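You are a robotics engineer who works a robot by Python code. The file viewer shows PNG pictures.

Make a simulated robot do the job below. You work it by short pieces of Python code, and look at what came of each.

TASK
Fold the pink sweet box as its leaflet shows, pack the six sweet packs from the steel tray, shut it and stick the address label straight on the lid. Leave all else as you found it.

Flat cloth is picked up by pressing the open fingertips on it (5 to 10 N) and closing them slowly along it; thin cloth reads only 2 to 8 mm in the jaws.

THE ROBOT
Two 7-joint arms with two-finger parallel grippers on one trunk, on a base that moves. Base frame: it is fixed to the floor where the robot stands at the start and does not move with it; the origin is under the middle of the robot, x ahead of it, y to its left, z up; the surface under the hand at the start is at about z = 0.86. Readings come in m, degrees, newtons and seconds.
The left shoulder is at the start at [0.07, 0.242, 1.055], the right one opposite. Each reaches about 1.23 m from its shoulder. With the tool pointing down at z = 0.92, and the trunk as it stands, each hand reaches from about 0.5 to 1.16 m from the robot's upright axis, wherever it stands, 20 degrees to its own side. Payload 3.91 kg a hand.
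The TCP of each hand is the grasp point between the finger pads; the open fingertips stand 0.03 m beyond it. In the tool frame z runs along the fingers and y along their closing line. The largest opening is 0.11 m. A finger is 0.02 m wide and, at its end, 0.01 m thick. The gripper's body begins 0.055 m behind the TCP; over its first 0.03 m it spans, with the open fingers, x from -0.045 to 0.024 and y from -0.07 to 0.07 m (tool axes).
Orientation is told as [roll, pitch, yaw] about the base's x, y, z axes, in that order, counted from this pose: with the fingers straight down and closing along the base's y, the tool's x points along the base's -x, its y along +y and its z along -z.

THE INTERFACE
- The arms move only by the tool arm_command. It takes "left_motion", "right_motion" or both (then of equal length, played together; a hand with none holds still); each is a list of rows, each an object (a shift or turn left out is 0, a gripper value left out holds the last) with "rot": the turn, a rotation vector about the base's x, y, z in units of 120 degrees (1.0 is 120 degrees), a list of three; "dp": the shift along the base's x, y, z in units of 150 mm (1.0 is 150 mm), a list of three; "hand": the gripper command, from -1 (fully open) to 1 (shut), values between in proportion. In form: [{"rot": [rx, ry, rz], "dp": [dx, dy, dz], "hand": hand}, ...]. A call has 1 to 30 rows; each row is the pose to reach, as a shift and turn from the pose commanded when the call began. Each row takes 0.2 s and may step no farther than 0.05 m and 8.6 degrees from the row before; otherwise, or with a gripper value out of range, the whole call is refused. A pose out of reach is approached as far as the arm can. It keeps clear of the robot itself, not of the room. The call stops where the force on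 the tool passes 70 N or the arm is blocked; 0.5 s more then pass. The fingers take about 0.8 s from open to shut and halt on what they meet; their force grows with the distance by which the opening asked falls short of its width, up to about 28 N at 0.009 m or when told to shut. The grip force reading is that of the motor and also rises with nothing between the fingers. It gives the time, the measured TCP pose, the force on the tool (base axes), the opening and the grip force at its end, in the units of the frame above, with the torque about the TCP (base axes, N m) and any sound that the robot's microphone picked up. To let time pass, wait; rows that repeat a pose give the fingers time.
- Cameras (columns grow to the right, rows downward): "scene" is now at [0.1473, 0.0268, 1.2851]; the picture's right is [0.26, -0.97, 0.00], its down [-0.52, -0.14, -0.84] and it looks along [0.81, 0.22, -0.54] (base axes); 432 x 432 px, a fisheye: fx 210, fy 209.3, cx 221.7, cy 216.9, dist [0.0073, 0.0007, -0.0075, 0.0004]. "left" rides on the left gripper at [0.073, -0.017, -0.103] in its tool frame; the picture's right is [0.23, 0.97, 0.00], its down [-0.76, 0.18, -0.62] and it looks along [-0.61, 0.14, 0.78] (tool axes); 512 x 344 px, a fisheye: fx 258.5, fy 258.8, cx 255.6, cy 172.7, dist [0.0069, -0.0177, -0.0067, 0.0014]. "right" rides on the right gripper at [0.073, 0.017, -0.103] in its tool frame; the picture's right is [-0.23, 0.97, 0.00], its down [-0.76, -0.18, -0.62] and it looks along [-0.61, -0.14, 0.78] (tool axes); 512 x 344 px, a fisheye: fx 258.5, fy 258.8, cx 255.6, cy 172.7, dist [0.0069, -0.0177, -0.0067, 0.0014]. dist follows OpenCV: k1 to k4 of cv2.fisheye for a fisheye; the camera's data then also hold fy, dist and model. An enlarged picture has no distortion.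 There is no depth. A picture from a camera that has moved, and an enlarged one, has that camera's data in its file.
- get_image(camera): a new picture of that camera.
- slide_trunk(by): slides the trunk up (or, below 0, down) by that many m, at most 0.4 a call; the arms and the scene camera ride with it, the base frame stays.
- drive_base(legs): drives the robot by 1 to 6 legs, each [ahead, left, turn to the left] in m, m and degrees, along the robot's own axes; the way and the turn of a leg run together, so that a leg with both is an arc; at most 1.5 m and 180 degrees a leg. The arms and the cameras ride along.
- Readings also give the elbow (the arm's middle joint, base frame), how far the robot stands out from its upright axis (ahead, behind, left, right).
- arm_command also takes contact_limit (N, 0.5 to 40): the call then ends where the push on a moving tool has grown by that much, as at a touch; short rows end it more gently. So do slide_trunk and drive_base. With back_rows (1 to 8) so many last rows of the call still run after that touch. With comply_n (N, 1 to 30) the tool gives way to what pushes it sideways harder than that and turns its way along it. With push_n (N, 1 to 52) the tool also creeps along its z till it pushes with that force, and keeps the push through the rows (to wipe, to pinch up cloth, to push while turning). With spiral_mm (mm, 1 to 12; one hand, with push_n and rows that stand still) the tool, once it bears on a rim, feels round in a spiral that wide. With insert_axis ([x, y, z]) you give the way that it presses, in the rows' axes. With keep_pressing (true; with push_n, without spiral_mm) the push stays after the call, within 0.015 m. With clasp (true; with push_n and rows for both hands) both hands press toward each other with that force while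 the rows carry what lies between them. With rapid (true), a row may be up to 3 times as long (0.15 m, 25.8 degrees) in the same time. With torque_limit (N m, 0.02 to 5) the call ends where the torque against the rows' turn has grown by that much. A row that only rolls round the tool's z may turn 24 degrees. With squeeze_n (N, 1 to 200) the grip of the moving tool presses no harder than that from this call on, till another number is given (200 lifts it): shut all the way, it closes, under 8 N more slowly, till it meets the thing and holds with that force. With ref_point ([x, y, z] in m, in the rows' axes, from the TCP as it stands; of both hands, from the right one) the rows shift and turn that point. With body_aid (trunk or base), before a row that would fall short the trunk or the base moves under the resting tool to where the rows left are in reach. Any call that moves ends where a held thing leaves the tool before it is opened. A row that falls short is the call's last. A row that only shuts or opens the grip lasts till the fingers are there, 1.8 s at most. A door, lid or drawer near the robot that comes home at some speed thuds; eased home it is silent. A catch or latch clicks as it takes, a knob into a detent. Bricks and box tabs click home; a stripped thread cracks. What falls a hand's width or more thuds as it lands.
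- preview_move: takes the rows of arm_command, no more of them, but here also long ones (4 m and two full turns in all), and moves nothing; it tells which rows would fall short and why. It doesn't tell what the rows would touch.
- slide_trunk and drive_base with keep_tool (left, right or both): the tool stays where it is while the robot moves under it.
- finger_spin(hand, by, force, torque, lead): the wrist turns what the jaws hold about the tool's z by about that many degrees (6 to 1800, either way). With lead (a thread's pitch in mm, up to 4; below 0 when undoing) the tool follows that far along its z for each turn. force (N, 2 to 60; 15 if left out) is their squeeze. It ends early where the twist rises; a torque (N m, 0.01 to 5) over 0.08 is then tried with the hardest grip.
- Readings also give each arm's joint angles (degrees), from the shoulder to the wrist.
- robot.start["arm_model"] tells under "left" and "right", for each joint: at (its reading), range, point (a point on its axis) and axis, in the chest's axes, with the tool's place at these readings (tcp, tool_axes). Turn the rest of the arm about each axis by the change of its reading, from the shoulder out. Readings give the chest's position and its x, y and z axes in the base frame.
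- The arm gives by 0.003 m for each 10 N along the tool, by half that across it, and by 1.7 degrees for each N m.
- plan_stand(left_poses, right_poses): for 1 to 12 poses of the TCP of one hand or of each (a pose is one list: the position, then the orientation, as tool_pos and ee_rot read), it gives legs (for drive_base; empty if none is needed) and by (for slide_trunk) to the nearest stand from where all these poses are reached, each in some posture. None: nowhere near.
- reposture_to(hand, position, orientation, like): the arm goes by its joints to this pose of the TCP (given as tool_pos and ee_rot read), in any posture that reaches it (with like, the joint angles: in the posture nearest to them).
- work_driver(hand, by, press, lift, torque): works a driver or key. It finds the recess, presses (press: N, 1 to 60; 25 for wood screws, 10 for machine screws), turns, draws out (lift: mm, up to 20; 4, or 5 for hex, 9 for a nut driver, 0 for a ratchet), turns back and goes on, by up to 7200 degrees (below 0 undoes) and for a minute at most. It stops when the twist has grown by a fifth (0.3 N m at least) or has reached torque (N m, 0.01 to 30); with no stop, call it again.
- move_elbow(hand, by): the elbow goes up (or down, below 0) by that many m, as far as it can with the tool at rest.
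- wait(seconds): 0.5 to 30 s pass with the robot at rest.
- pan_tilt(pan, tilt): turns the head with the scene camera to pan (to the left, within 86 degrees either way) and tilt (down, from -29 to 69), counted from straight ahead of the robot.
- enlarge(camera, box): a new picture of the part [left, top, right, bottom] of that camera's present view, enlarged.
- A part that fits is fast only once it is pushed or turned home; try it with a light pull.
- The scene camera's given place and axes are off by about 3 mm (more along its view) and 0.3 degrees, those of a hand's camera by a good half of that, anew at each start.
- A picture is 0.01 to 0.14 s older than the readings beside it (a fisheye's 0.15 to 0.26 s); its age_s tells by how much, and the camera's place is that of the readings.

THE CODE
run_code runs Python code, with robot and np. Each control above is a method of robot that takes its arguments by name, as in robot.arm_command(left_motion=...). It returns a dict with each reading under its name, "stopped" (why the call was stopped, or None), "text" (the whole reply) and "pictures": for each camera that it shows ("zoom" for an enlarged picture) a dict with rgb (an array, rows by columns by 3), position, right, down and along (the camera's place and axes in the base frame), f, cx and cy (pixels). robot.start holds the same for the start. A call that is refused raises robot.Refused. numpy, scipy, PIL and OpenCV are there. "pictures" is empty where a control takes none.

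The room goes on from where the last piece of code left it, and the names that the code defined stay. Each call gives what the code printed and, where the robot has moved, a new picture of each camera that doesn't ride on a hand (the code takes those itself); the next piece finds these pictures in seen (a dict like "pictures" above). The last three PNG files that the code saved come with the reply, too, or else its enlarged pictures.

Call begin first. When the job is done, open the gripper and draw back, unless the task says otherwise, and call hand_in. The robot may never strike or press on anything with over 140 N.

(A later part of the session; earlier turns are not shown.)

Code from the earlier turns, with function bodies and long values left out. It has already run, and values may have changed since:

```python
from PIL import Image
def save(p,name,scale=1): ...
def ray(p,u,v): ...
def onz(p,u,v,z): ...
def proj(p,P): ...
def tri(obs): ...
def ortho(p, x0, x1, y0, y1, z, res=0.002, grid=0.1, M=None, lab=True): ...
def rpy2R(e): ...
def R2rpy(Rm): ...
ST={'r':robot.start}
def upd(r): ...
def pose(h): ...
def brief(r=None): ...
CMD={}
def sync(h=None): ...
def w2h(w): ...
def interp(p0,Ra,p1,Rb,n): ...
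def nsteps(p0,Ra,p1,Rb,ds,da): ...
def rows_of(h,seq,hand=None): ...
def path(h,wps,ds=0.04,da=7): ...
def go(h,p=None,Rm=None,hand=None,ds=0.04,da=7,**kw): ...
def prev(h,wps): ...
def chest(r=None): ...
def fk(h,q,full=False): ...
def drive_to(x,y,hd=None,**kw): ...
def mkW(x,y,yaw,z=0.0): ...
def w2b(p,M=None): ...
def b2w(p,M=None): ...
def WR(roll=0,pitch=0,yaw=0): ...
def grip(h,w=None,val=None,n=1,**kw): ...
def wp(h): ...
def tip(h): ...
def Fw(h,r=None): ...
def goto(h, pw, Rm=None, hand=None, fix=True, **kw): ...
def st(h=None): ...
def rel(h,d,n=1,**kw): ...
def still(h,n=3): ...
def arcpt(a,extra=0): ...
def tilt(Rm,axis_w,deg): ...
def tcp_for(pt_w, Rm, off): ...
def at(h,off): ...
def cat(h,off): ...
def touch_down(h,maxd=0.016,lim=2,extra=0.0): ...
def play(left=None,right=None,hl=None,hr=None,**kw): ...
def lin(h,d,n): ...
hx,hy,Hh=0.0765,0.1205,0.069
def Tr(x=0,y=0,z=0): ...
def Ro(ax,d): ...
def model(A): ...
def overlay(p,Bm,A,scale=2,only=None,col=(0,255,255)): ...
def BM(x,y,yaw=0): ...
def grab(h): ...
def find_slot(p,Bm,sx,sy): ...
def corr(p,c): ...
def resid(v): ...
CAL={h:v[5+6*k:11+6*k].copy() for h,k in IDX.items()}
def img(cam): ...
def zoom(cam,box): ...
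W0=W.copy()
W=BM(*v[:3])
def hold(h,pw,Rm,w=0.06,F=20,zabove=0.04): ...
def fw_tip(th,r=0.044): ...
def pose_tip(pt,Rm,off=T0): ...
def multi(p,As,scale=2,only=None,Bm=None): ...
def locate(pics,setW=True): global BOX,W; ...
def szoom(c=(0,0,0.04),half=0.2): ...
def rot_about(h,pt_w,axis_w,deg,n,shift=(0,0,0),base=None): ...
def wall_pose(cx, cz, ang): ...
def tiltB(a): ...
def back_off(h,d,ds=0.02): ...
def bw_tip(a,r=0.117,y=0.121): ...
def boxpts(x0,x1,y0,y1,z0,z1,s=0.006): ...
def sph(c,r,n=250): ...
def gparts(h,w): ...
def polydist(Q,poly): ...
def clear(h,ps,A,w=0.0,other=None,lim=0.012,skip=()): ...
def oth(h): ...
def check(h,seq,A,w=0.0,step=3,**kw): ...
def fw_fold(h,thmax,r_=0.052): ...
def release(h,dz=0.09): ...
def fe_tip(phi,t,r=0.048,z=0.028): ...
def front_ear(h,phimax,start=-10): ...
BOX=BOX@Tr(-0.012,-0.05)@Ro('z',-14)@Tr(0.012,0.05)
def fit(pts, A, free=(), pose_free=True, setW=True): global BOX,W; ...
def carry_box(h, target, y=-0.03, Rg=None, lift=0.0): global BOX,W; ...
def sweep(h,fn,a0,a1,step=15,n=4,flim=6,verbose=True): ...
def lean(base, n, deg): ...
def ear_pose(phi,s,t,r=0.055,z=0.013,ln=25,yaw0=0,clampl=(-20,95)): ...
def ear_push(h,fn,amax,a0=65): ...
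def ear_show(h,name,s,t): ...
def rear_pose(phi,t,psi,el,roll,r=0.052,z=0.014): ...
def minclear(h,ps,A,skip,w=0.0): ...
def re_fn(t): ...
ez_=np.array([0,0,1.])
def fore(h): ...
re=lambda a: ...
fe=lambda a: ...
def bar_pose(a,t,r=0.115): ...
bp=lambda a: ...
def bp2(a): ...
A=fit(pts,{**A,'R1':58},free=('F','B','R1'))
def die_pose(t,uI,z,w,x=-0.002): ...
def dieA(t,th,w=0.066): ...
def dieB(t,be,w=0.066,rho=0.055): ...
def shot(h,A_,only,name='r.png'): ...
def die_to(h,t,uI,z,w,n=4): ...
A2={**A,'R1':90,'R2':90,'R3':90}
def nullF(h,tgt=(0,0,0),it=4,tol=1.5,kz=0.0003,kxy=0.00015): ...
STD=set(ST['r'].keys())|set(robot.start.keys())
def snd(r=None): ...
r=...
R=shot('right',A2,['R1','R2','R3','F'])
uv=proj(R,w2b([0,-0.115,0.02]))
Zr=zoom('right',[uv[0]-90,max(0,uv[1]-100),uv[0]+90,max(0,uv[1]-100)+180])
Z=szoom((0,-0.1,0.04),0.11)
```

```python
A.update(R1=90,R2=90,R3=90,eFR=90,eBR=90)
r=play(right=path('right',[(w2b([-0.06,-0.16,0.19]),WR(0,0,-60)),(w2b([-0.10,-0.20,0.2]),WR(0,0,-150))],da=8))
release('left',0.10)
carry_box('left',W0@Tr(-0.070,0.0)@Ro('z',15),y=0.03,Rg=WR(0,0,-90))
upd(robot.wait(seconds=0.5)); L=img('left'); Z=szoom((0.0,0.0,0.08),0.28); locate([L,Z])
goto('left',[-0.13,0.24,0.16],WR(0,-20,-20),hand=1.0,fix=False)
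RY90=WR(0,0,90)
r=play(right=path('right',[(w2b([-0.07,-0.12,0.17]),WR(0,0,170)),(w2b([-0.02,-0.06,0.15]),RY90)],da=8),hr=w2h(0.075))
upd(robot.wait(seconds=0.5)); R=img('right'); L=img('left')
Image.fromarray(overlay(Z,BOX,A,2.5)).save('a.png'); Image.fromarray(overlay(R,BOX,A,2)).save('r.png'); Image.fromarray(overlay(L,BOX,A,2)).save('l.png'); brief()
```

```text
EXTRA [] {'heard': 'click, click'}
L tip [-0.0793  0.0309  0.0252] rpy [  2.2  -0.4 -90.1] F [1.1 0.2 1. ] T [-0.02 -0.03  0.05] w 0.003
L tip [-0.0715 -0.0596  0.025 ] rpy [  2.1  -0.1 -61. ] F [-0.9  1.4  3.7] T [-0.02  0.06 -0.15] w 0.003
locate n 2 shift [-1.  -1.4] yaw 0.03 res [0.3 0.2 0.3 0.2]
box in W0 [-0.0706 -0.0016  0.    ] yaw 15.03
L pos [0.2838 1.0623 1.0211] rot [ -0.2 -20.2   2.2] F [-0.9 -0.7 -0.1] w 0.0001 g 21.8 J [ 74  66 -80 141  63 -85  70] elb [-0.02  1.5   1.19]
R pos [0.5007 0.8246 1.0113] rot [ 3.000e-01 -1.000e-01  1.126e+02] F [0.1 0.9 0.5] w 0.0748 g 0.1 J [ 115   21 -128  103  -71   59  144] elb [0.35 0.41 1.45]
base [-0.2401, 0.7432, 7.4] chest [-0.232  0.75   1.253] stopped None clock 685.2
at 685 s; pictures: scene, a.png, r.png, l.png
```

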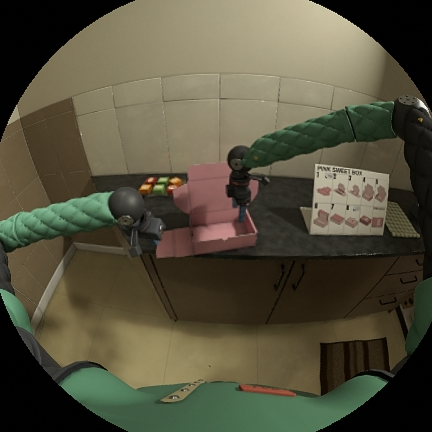

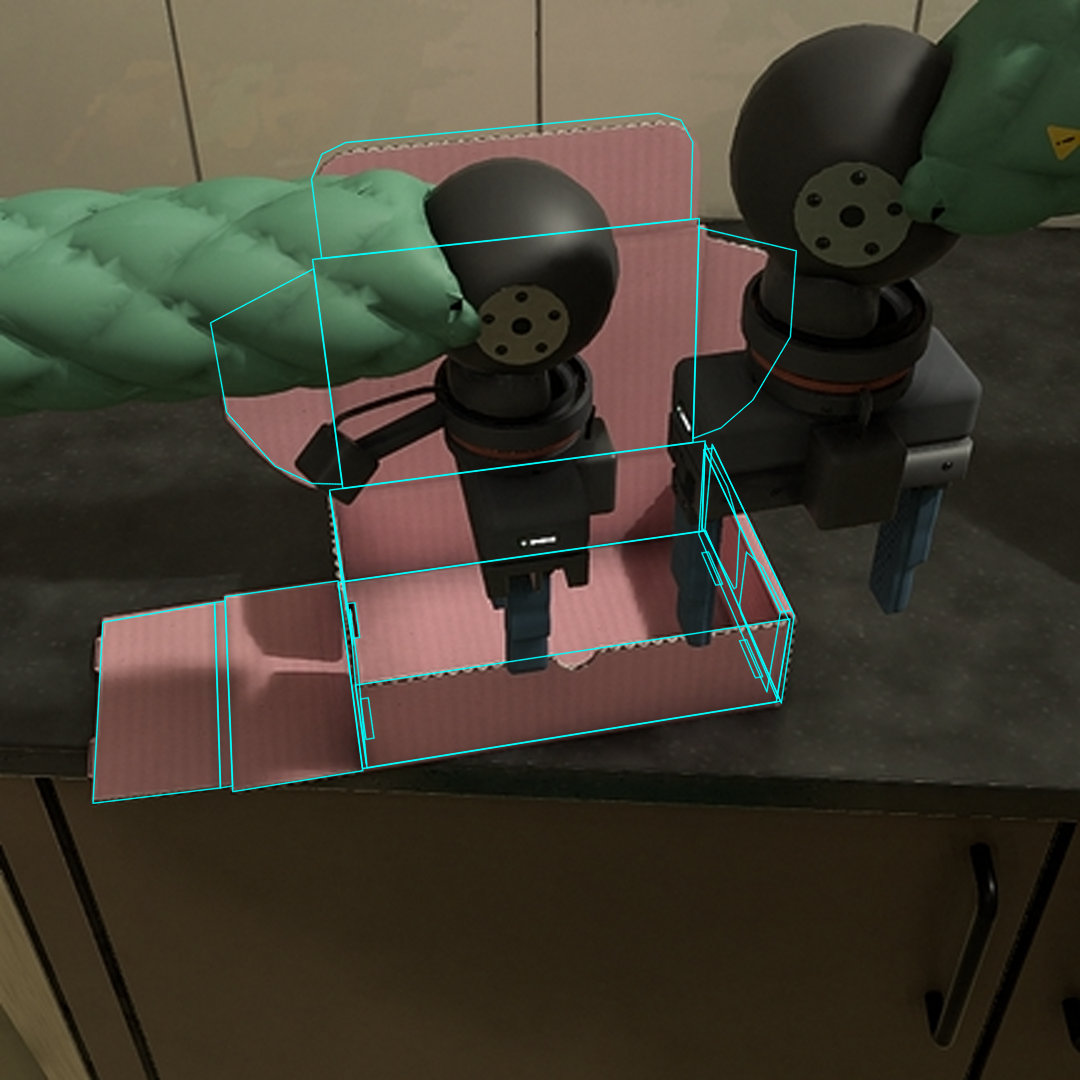

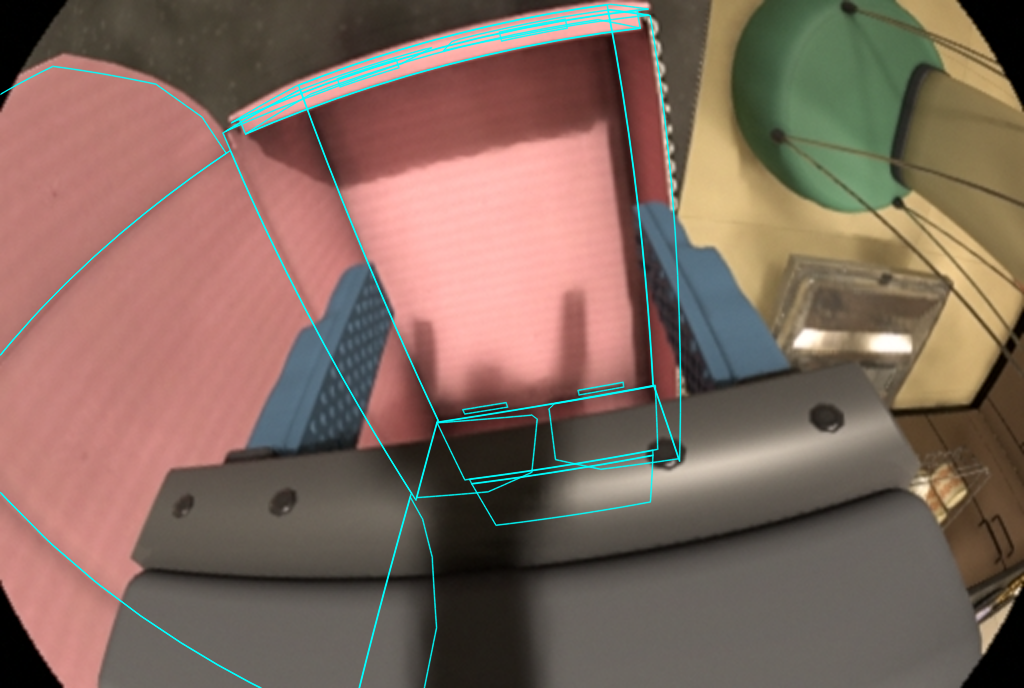

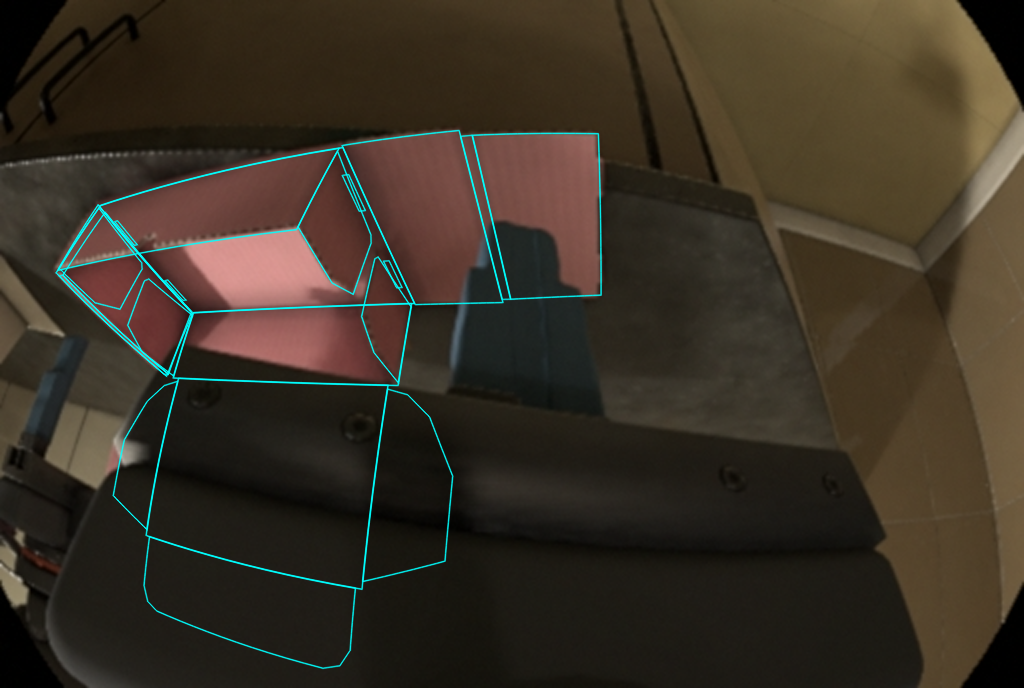

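```python
A.update(B=85.5,F=87)
hold('right',[-0.005,-0.065],RY90,0.075,28); st()
def bar_pose(a,t,r=0.115,yaw=0):
    el=float(np.interp(a,[0,40],[25,18])); x=float(np.interp(a,[8,25],[-0.054,-0.053]))
    Rm=WR(0,-(90-el),yaw); aa=np.radians(a)
    return pose_tip([x,t*(hy+r*np.cos(aa)),0.002+r*np.sin(aa)],Rm)
bp=lambda a: bar_pose(a,1)
p_,R_=bp(-17); ex_=W[:3,0]; sync('left')
seq=path('left',[(p_-ex_*0.05+ez_*0.10,R_),(p_-ex_*0.04,R_),(p_,R_)],ds=0.03)
check('left',seq,A,lim=0.004,step=2)
print(prev('left',[seq[len(seq)//2],seq[-3],seq[-1],bp(20),bp(50),bp(86)]))
check('left',[bp(a) for a in range(0,87,17)],lambda i:{**A,'L1':min(90,17*i+7)},step=1,skip=('L3',),lim=0.005)
```

```text
EXTRA [] {'stopped in row 6 (right hand)': "the force on the tool changed by as much as was asked; the commanded pose now lies on the row's line, as far along as the tool got"}
STOP: stopped in row 6 (right hand): the force on the tool changed by as much as 
EXTRA [] {'right_still pressing with': 28}
L tip [-0.119   0.2379  0.1327] rpy [ -0.2 -20.2 -20.2] F [-0.1  0.7  0.2] T [-0.02  0.01 -0.02] w 0.0001
R tip [-0.0059 -0.0652  0.0027] rpy [ 0.   0.3 89.9] F [-6.7 -3.2 28.5] T [-0.07  0.09 -0.01] w 0.0748
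left hand would fall short: row 1, 2 (row 1: joint 4 at its end (1 is at the shoulder); short by 0.051 m and 31.0 degrees; another posture of the arm reaches the last pose; with body_aid the robot looks for a place from which the rows are in reach)
at 691 s; pictures: scene
```

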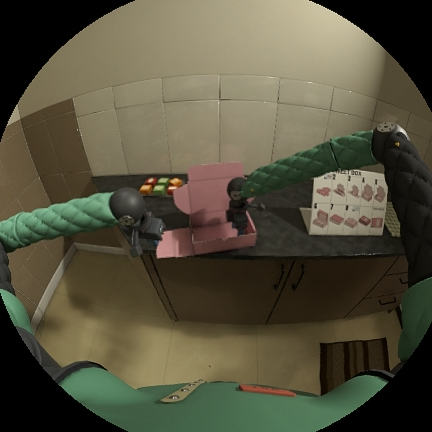

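```python
def snd(r=None):
    r=r or ST['r']
    so={k:r[k] for k in r if k not in STD and 'joints allow' not in k and 'stopped in' not in k and 'still pressing' not in k}
    if so: print('EXTRA',so)
wps=[pose_tip([-0.10,0.232,0.04],WR(0,-35,-10)),pose_tip([-0.085,0.23,-0.02],WR(0,-50,0)),pose_tip([-0.075,0.23,-0.03],WR(0,-60,0)),(p_,R_)]
seq=path('left',wps,ds=0.025)
check('left',seq,A,lim=0.005,step=1)
print(prev('left',wps+[bp(0),bp(20),bp(35),bp(50),bp(70),bp(86)]))
```

```text
every row is in reach
at 691 s; pictures: scene
```

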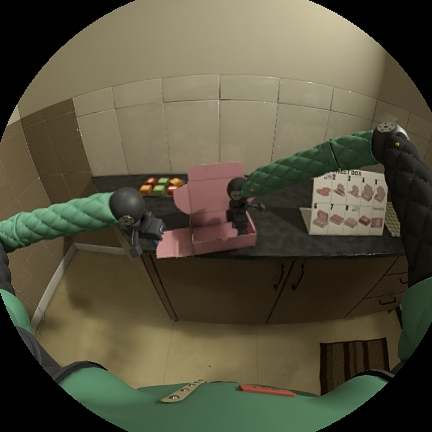

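```python
r=play(left=seq[:-1]); sync('left'); go('left',p_,R_,ds=0.015); st('left'); brief()
ok=sweep('left',bp,-17,83,12.5,n=4,flim=6)
A2={**A,'L1':88,'L2':3,'L3':3}
Z=szoom((0,0.1,0.08),0.16); Image.fromarray(overlay(Z,BOX,A2,2,only=['L1','L2','L3'])).save('a.png')
R=img('left'); Image.fromarray(overlay(R,BOX,A2,2,only=['L1','L2','L3','F'])).save('r.png')
```

```text
L tip [-0.0554  0.2287 -0.0318] rpy [ -0.5 -65.    0.4] F [0.5 0.5 0.2] T [-0.01  0.03  0.03] w 0.0001
L pos [0.3308 1.0678 0.8409] rot [ -0.5 -65.   22.8] F [0.3 0.7 0.2] w 0.0001 g 20.8 J [ 52  56 -95 132 -15 -90 103] elb [-0.    1.45  1.05]
R pos [0.5139 0.8256 0.8927] rot [  0.    0.3 112.3] F [-4.5 -4.5 27. ] w 0.0747 g 0.0 J [ 105   20 -129   98  -79   55  146] elb [0.38 0.42 1.37]
base [-0.2401, 0.7432, 7.4] chest [-0.234  0.746  1.254] stopped None clock 695.0
-4 [0.2 0.  0.2] | 8 [-0.3 -0.5 -1.4] | 20 [-1.6  0.6 -1.4] | 33 [-0.7  0.1 -1.7] | 46 [-0.1  0.7 -0.8] | 58 [-0.4  2.1  0.3] | 70 [1.2 1.2 0.3] | 83 [0.3 0.7 0.8] |
at 706 s; pictures: scene, a.png, r.png
```

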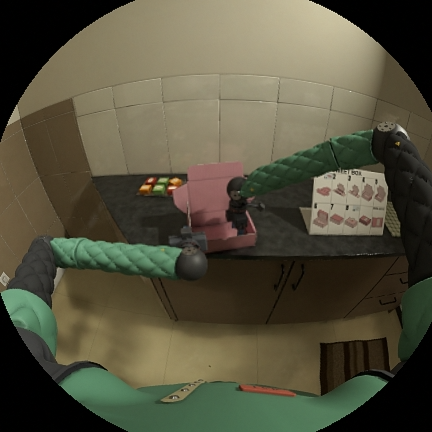

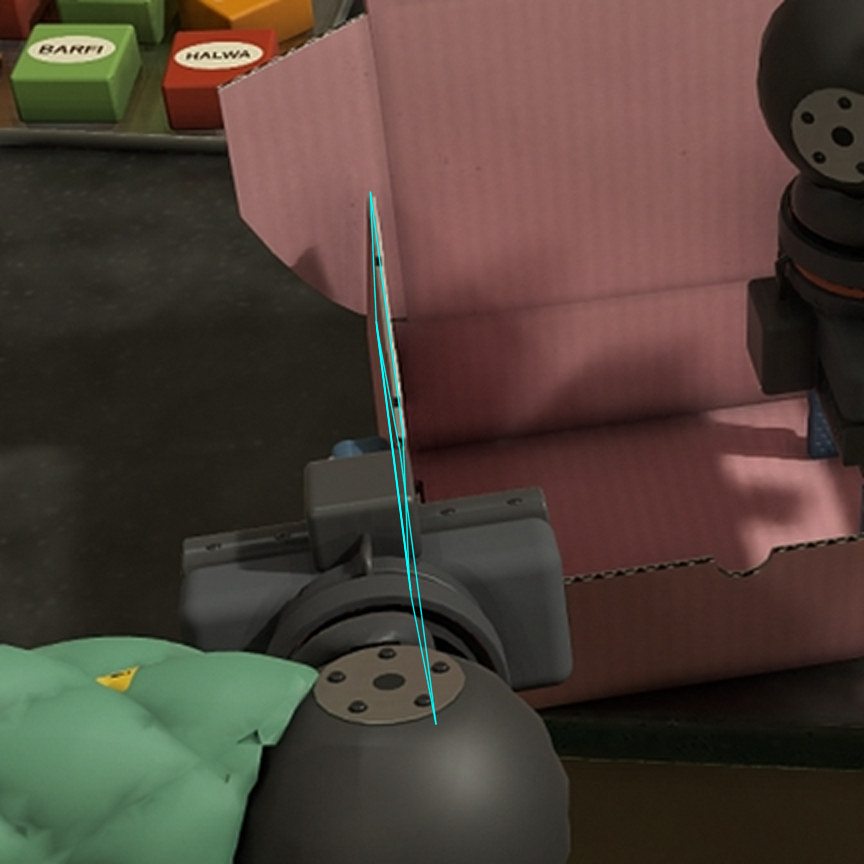

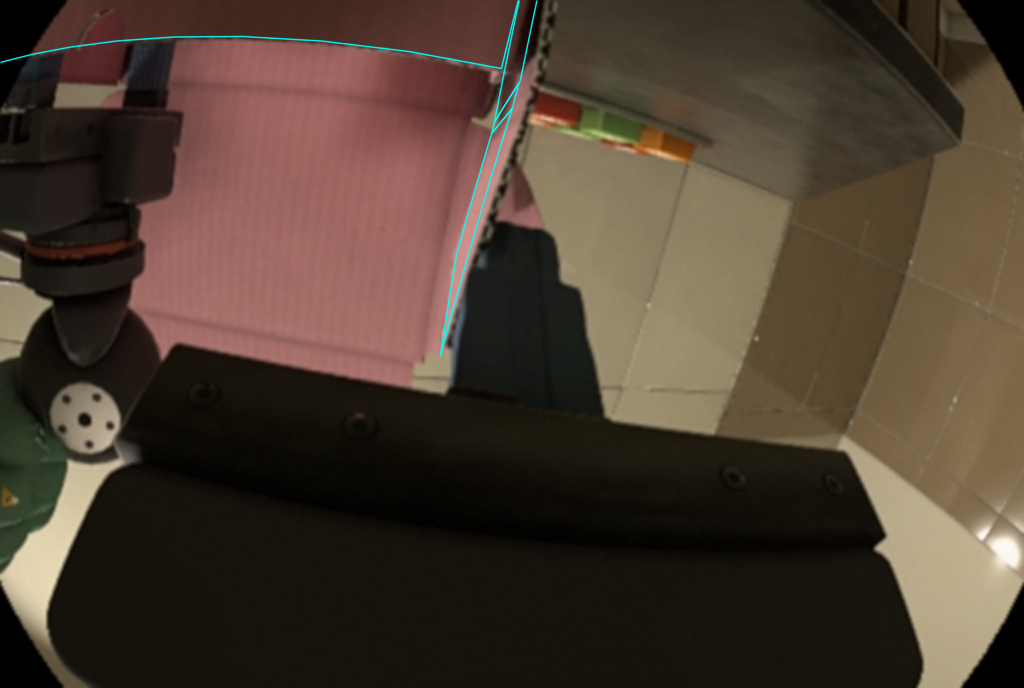

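```python
play(left=[bp(a) for a in np.linspace(83,30,10)[1:]])
A['L1']=58
seq=path('left',[pose_tip([-0.04,0.255,0.07],WR(0,-45,0)),pose_tip([-0.01,0.27,0.10],WR(0,0,0)),pose_tip([-0.02,0.20,0.17],WR(0,0,0))][:2]+[pose_tip([-0.01,0.27,0.16],WR()),pose_tip([-0.03,0.17,0.16],WR())])
check('left',seq,A,lim=0.008,step=2)
play(left=seq); grip('left',w=0.066)
R=shot('left',A,['L1','L2','L3','F','B','eFL','eBL'])
uv=proj(R,w2b([0,0.12,0.04])); Zr=zoom('left',[uv[0]-100,max(0,uv[1]-100),uv[0]+100,max(0,uv[1]-100)+200]); Image.fromarray(overlay(Zr,BOX,A,2,only=['eFL','eBL','L1','L3'])).save('b.png')
Z=szoom((0,0.1,0.04),0.13); Image.fromarray(overlay(Z,BOX,A,2,only=['eFL','eBL','L1','L3','F'])).save('a.png'); st()
```

```text
L tip [-0.0301  0.1694  0.1607] rpy [ 0.1 -0.1  0.2] F [ 0.5 -0.2  0.6] T [ 0.    0.   -0.01] w 0.0662
R tip [-0.0054 -0.0651  0.0027] rpy [ 0.   0.3 89.9] F [-3.2 -1.8 26.8] T [-0.06  0.12  0.02] w 0.0747
at 713 s; pictures: scene, r.png, b.png, a.png
```

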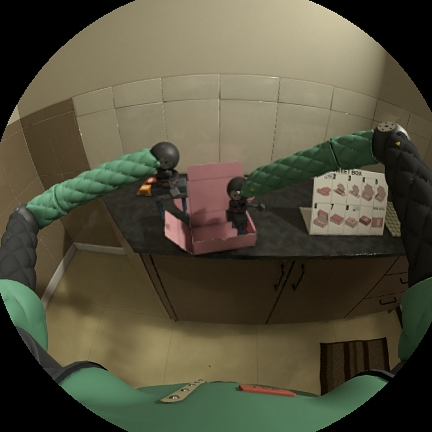

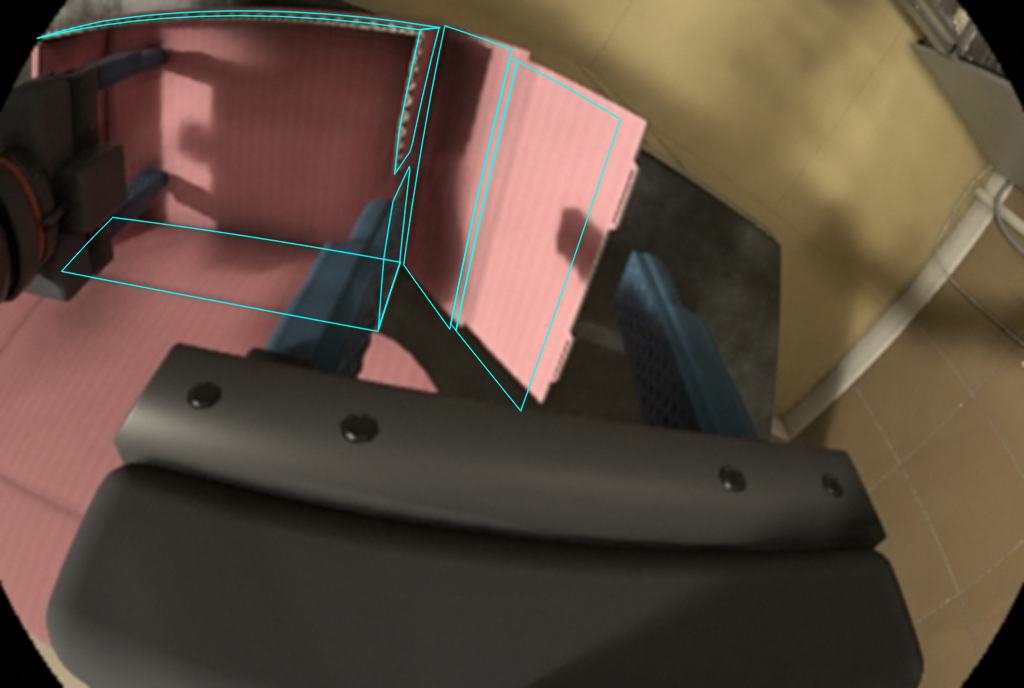

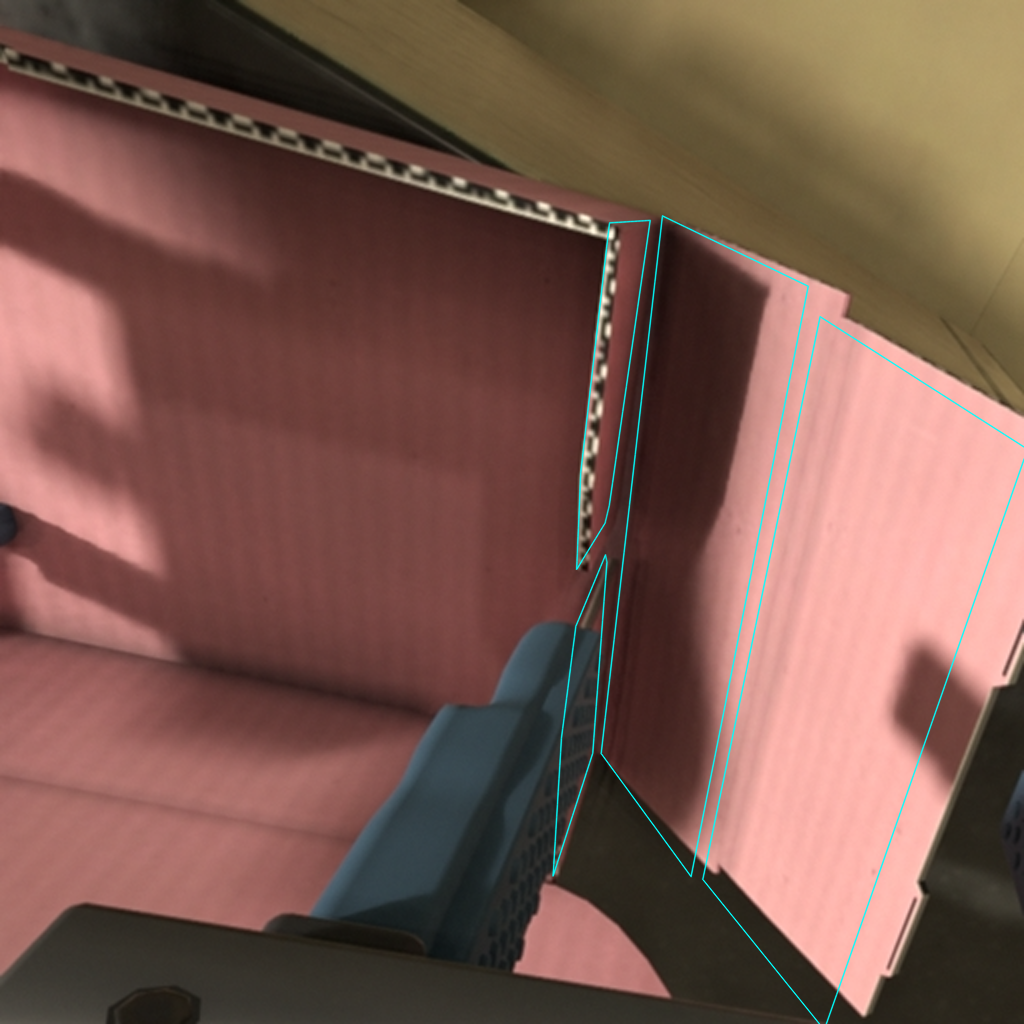

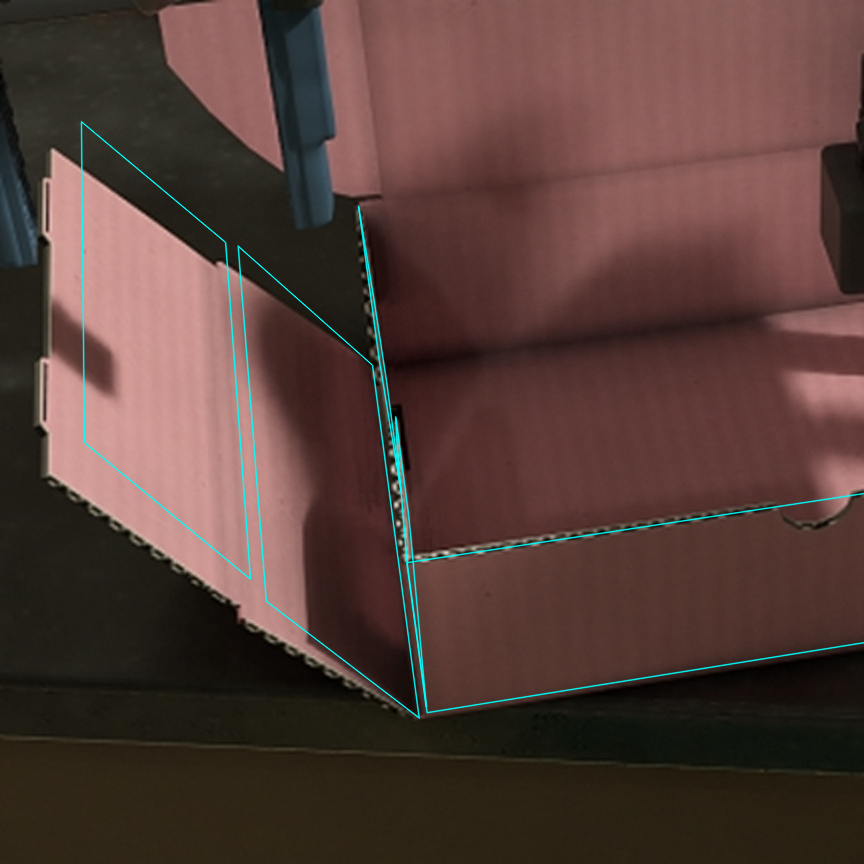

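```python
A['L1']=51
p_,R_=dieA(1,42)
sync('left'); go('left',p_+ez_*0.075,R_); sync('left'); go('left',p_,R_,ds=0.02); st('left')
ok=sweep('left',lambda a:dieA(1,a),42,90,16,flim=8)
if ok: ok=sweep('left',lambda a:dieB(1,a),90,0,15,flim=10)
if ok: ok=sweep('left',lambda d:die_pose(1,0.049,0.075-d/1000,0.066),0,14,7,flim=10)
A2={**A,'L1':90,'L2':90,'L3':20}
R=shot('left',A2,['L1','L2','L3','F'])
Z=szoom((0,0.1,0.05),0.11); Image.fromarray(overlay(Z,BOX,A2,2,only=['L1','L2','L3'])).save('a.png'); st()
```

```text
L tip [-0.0022  0.2719  0.0799] rpy [ 0.1  0.1 -0.4] F [-0.3  0.1 -0.3] T [ 0.01 -0.02  0.01] w 0.0662
58 [0.7 0.1 0.4] | 74 [ 0.2  0.5 -0.2] | 90 [-0.2  1.6  0.5] | 
75 [-0.5  1.4 -0.1] | 60 [0.2 2.1 1.7] | 45 [0.1 2.8 0.3] | 30 [0.5 0.4 1.8] | 15 [-0.8  1.8  2.6] | 0 [-0.1 -1.   1.6] | 
7 [0.8 0.3 1.7] | 14 [1.  0.  1.3] | 
L tip [-0.0026  0.1045  0.0604] rpy [ 0.3  0.  -0.2] F [-0.3  0.3  1.6] T [-0.06 -0.03  0.03] w 0.0664
R tip [-0.0053 -0.0649  0.0027] rpy [ 0.  -0.1 89.8] F [-2.6 -1.2 28.4] T [-0.06  0.17 -0.03] w 0.0747
at 730 s; pictures: scene, r.png, a.png
```

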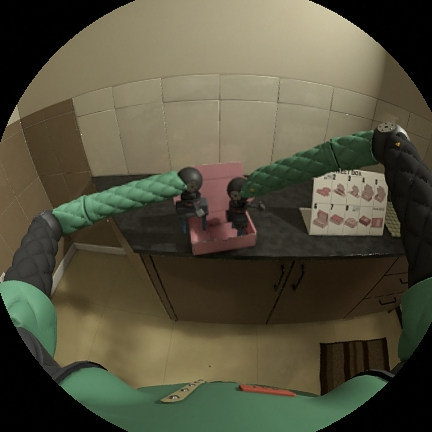

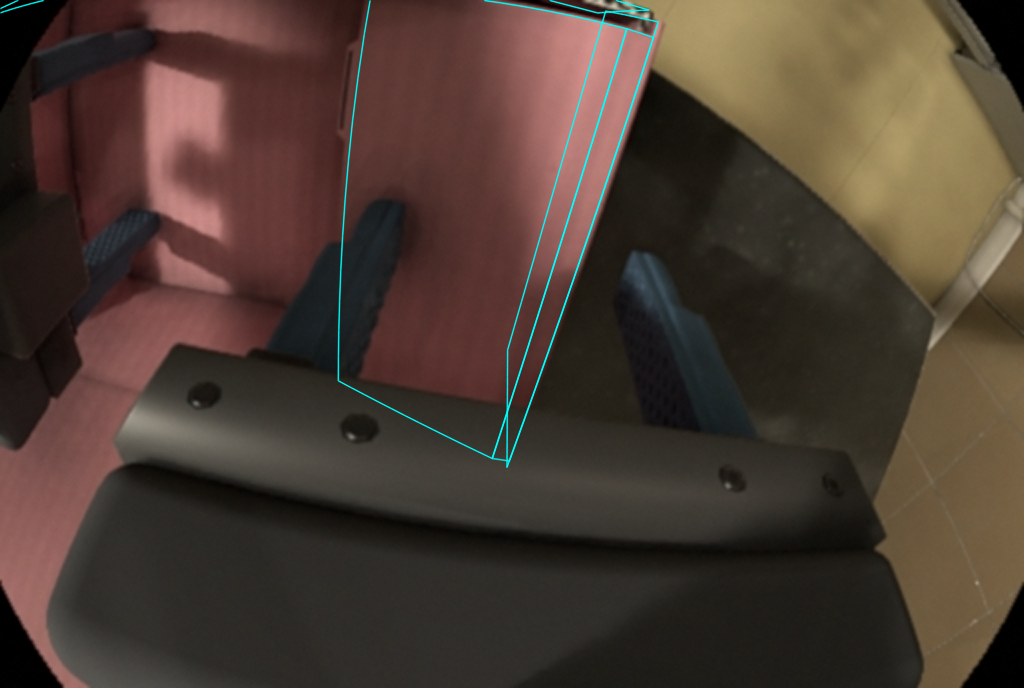

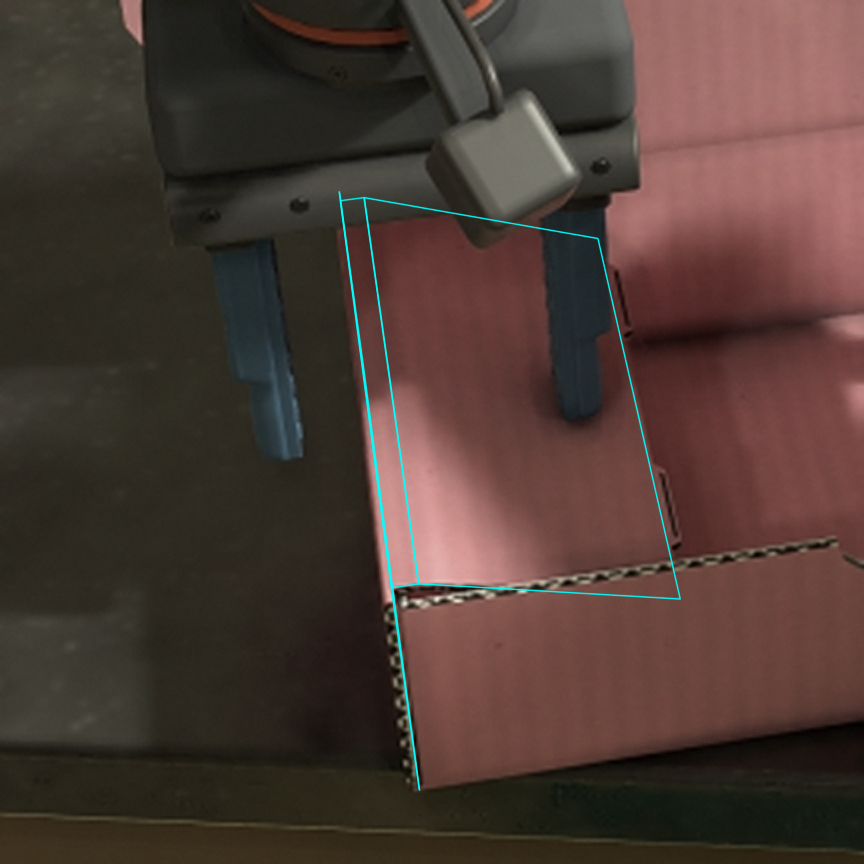

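```python
for uI,z,w in [(0.049,0.058,0.054),(0.049,0.044,0.054),(0.043,0.033,0.048),(0.036,0.026,0.041),(0.028,0.021,0.033)]:
    r=die_to('left',1,uI,z,w,n=3)
    if r['stopped'] or np.linalg.norm(Fw('left'))>12: break
else:
    for w in (0.026,0.019,0.013,0.008,0.003):
        p,Rm=CMD['left']; d=W[:3,1]*(0.0025 if w>0.02 else 0.002)
        r=play(left=[(p+d*(i+1)/2,Rm,w2h(w)) for i in range(2)]+[(p+d,Rm,w2h(w))]*2)
        print(w,r['left_width'],r['left_grip_force'],Fw('left').round(1)); nullF('left',(0,0,0),it=3)
        if ST['r']['left_width']<0.0095: break
A2={**A,'L1':90,'L2':90,'L3':90}
R=shot('left',A2,['L1','L2','L3','F'])
uv=proj(R,w2b([-0.04,0.10,0.01])); Zr=zoom('left',[uv[0]-80,max(0,uv[1]-80),uv[0]+80,max(0,uv[1]-80)+160]); save(Zr,'b.png',1.5); st()
```

```text
uI 0.049 z 0.058 w 0.0542 g 0.8 F [-0.1 -0.8  1.9]
uI 0.049 z 0.044 w 0.0541 g 0.2 F [0.5 0.3 3. ]
uI 0.043 z 0.033 w 0.0488 g 0.9 F [ 1.1 -1.1  2.4]
uI 0.036 z 0.026 w 0.0416 g 0.8 F [ 0.6 -0.3  2.7]
uI 0.028 z 0.021 w 0.033 g 0.5 F [ 0.5 -1.7  1.9]
0.026 0.0275 3.6 [-0.3 -6.3  1.2]
STOP: stopped in row 2 (left hand): the held thing left the tool; the commanded pose is now the measured one
F [ 0.   0.6 -0.5] w 0.0264 g 1.9 tip [-0.0031  0.1091  0.0219]
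0.019 0.0235 14.9 [ 0.9 -0.5  3.7]
F [-0.7 -1.3  0.1] w 0.0226 g 12.6 tip [-0.0035  0.1118  0.0218]
0.013 0.0196 16.5 [-0.2 -0.4  1. ]
F [-0.8 -1.9 -0.4] w 0.0194 g 15.5 tip [-0.0044  0.1142  0.0225]
0.008 0.0161 21.1 [-0.8 -1.9  1.9]
F [-0.1 -0.7  1.2] w 0.0147 g 17.1 tip [-0.0034  0.116   0.0234]
0.003 0.0088 16.6 [2.7 3.7 1.7]
F [1.3 1.2 0.3] w 0.0087 g 16.8 tip [-0.0031  0.1186  0.0234]
L tip [-0.0031  0.1186  0.0234] rpy [ 0.  -0.1 -0.3] F [ 1.5 -1.   1.5] T [ 0.1  -0.1  -0.01] w 0.0087
R tip [-0.0048 -0.0652  0.0025] rpy [ 0.  -0.2 89.9] F [-1.3 -1.2 28.6] T [-0.06  0.18  0.02] w 0.0748
at 756 s; pictures: scene, r.png, b.png
```

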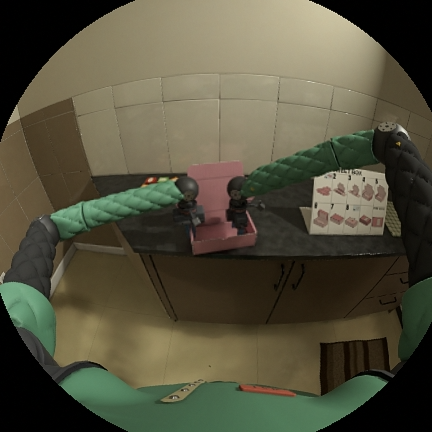

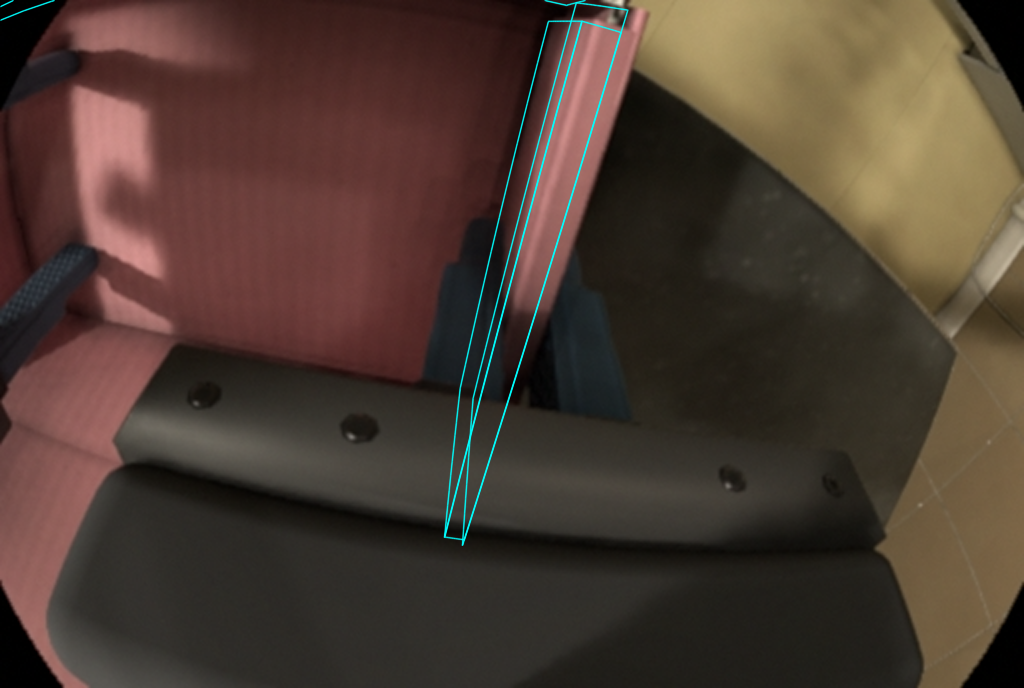

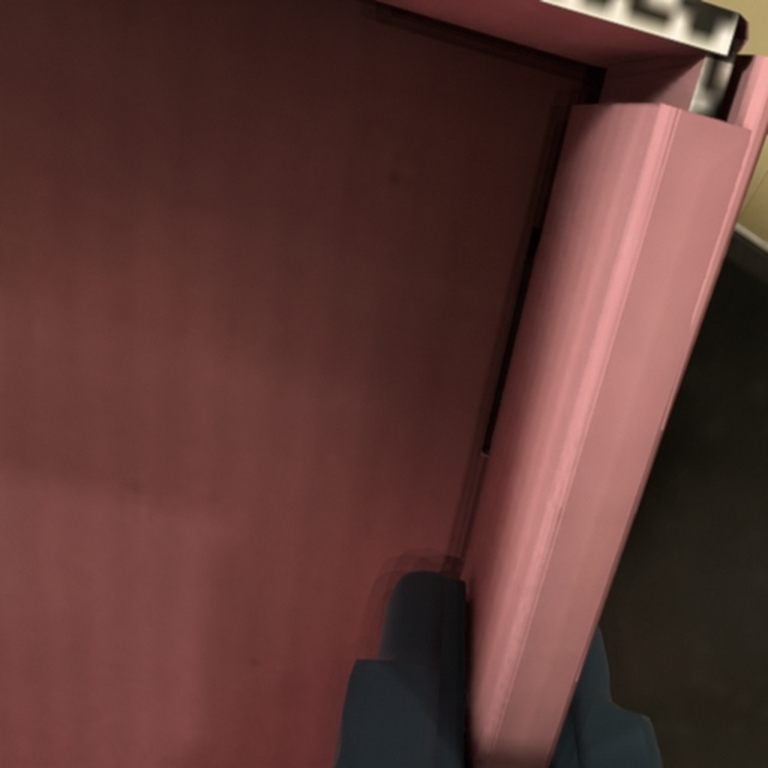

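```python
print('release right'); release('right',0.11)
print('open left')
for w in (0.012,0.02,0.04):
    r=grip('left',w=w,n=3); print(r['left_width'],r['left_grip_force'],Fw('left').round(1))
r=upd(robot.wait(seconds=2)); snd(r)
A.update(L1=90,L2=90,L3=90,eFL=90,eBL=90)
sync('left'); rel('left',[0,0,0.07],3)
play(right=path('right',[(w2b([-0.08,-0.18,0.2]),WR(0,0,180)),(w2b([-0.10,-0.22,0.2]),WR(0,0,-90))],da=8))
goto('left',[-0.02,0.06,0.135],WR(0,0,0),hand=w2h(0.10),fix=False)
R=shot('left',A,['L1','L2','L3','F','B','R1','R3'])
uv=proj(R,w2b([0,0.115,0.02])); Zr=zoom('left',[uv[0]-90,max(0,uv[1]-100),uv[0]+90,max(0,uv[1]-100)+180]); save(Zr,'b.png',2)
Z=szoom((0,0,0.1),0.2); Image.fromarray(overlay(Z,BOX,A,2)).save('a.png')
```

```text
release right
open left
0.0118 0.0 [-1.2  0.4 -0.1]
0.0201 0.0 [ 0.1  0.4 -0.2]
0.0399 0.1 [-0.2  0.4 -0.4]
at 773 s; pictures: scene, r.png, b.png, a.png
```

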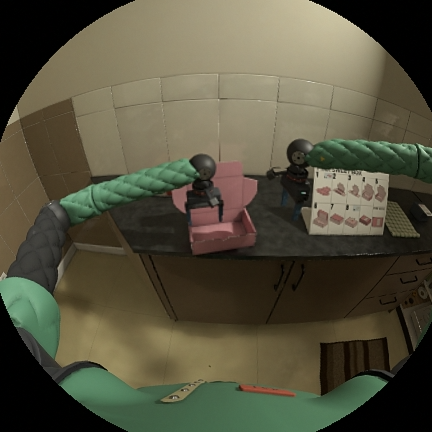

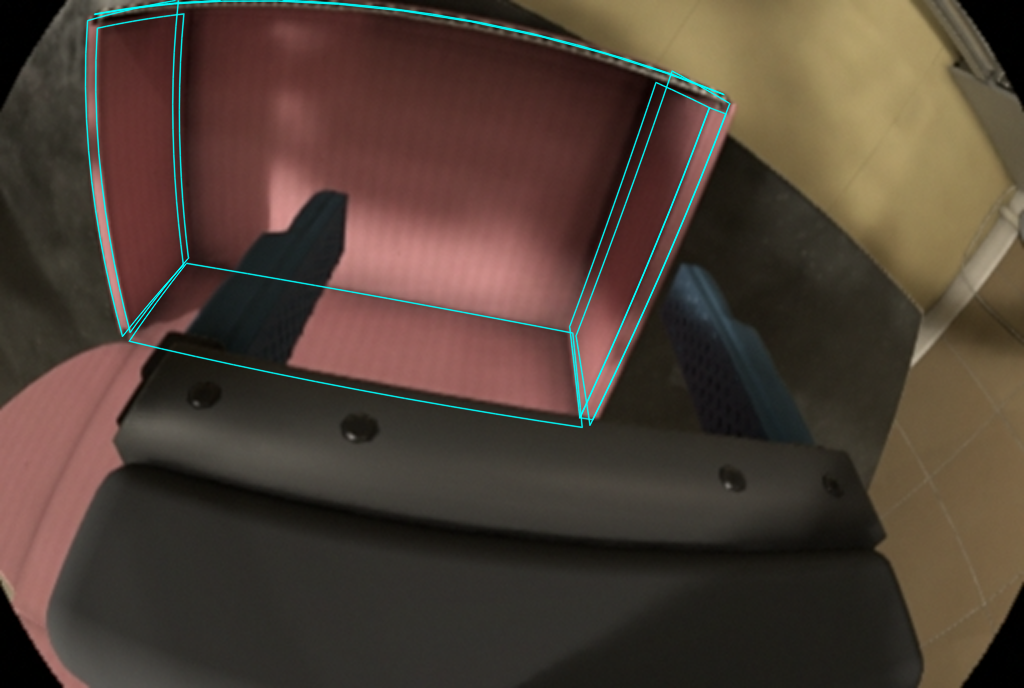

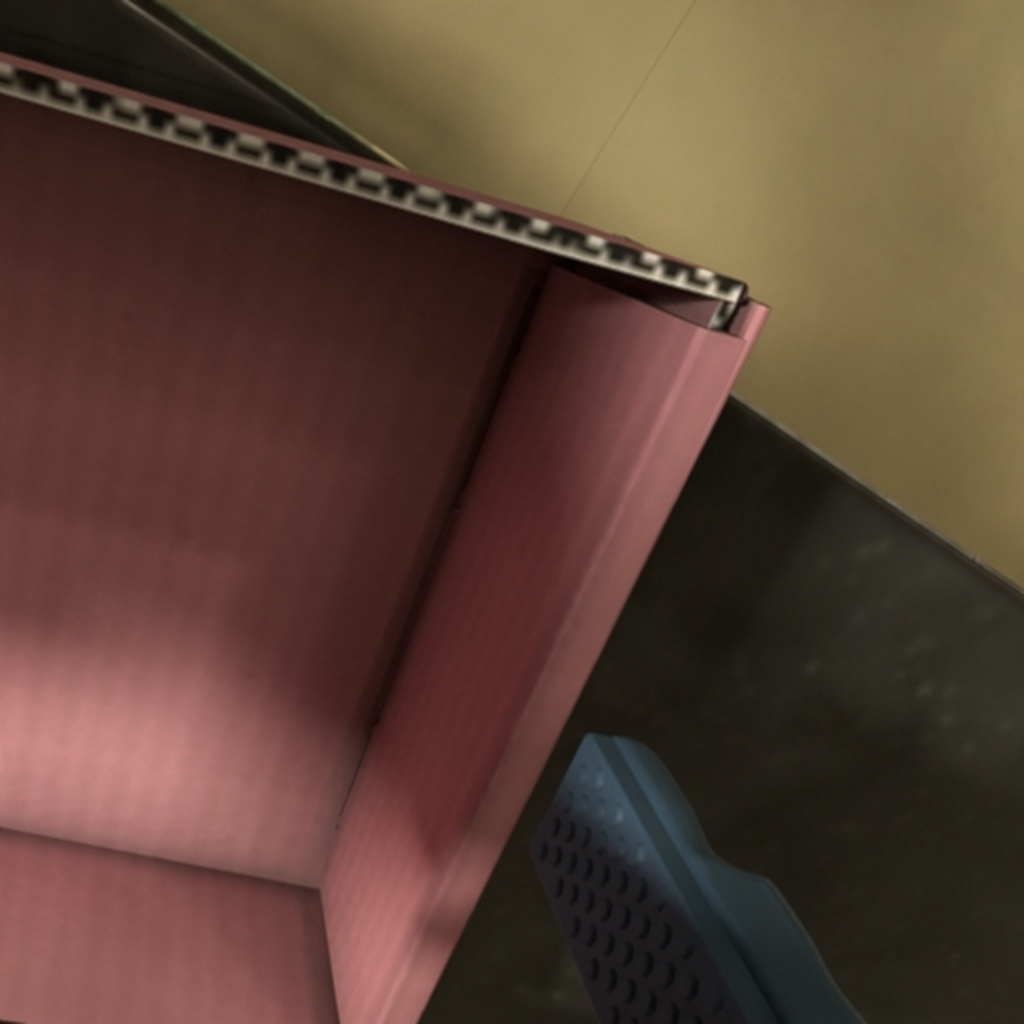

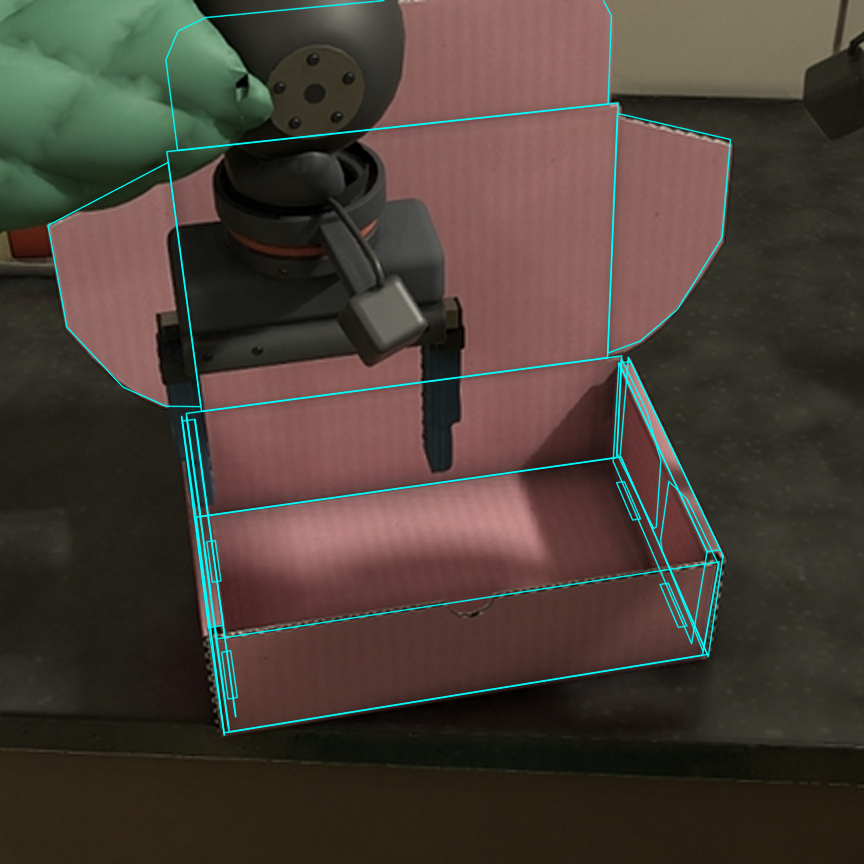

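```python
def upd(r):
    ST['r']=r
    if 'heard' in r: print('HEARD',r['heard'],'at',r.get('clock'))
    return r
def snd(r=None):
    r=r or ST['r']
    so={k:r[k] for k in r if k not in STD and k!='heard' and 'joints allow' not in k and 'stopped in' not in k and 'still pressing' not in k}
    if so: print('EXTRA',so)
def img(cam):
    r=robot.get_image(camera=cam)
    if 'heard' in r: print('HEARD(img)',r['heard'])
    return corr(r['pictures'][cam],CAL[cam])
print(ST['r']['clock'])
goto('left',[-0.07,0.04,0.15],WR(0,0,-90),fix=False)
carry_box('left',W0@Tr(-0.04,0.02),y=0.03,Rg=WR(0,0,-90),lift=0.006)
goto('left',[-0.04,0.04,0.15],WR(0,0,0),hand=-1.0,fix=False)
R=shot('left',A,['L1','L2','L3','F','B','R1','R3'])
Z=szoom((0,0,0.1),0.2); Image.fromarray(overlay(Z,BOX,A,2.5)).save('a.png'); brief()
```

```text
773.4
L tip [-0.0787  0.0311  0.0253] rpy [  2.9   0.2 -90.3] F [0.4 0.8 0.2] T [0.05 0.08 0.01] w 0.0027
L tip [-0.033   0.062   0.0252] rpy [ 2.900e+00  1.000e-01 -1.051e+02] F [ 0.8  0.4 -1.1] T [ 0.01  0.08 -0.01] w 0.0027
L pos [0.4782 0.9479 1.0088] rot [ 0.1 -0.1  7.4] F [-0.5 -0.4  0.2] w 0.1099 g 0.0 J [ 77  39 -78 108  80 -96  68] elb [0.19 1.36 1.16]
R pos [0.4862 0.6463 1.0581] rot [ -0.6   0.5 -67.2] F [ 0.2 -0.5 -0.3] w 0.0748 g 0.1 J [ 111   46 -116  114  -80   75  -42] elb [0.28 0.2  1.38]
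base [-0.2401, 0.7432, 7.4] chest [-0.228  0.745  1.252] stopped None clock 788.6
at 789 s; pictures: scene, r.png, a.png
```

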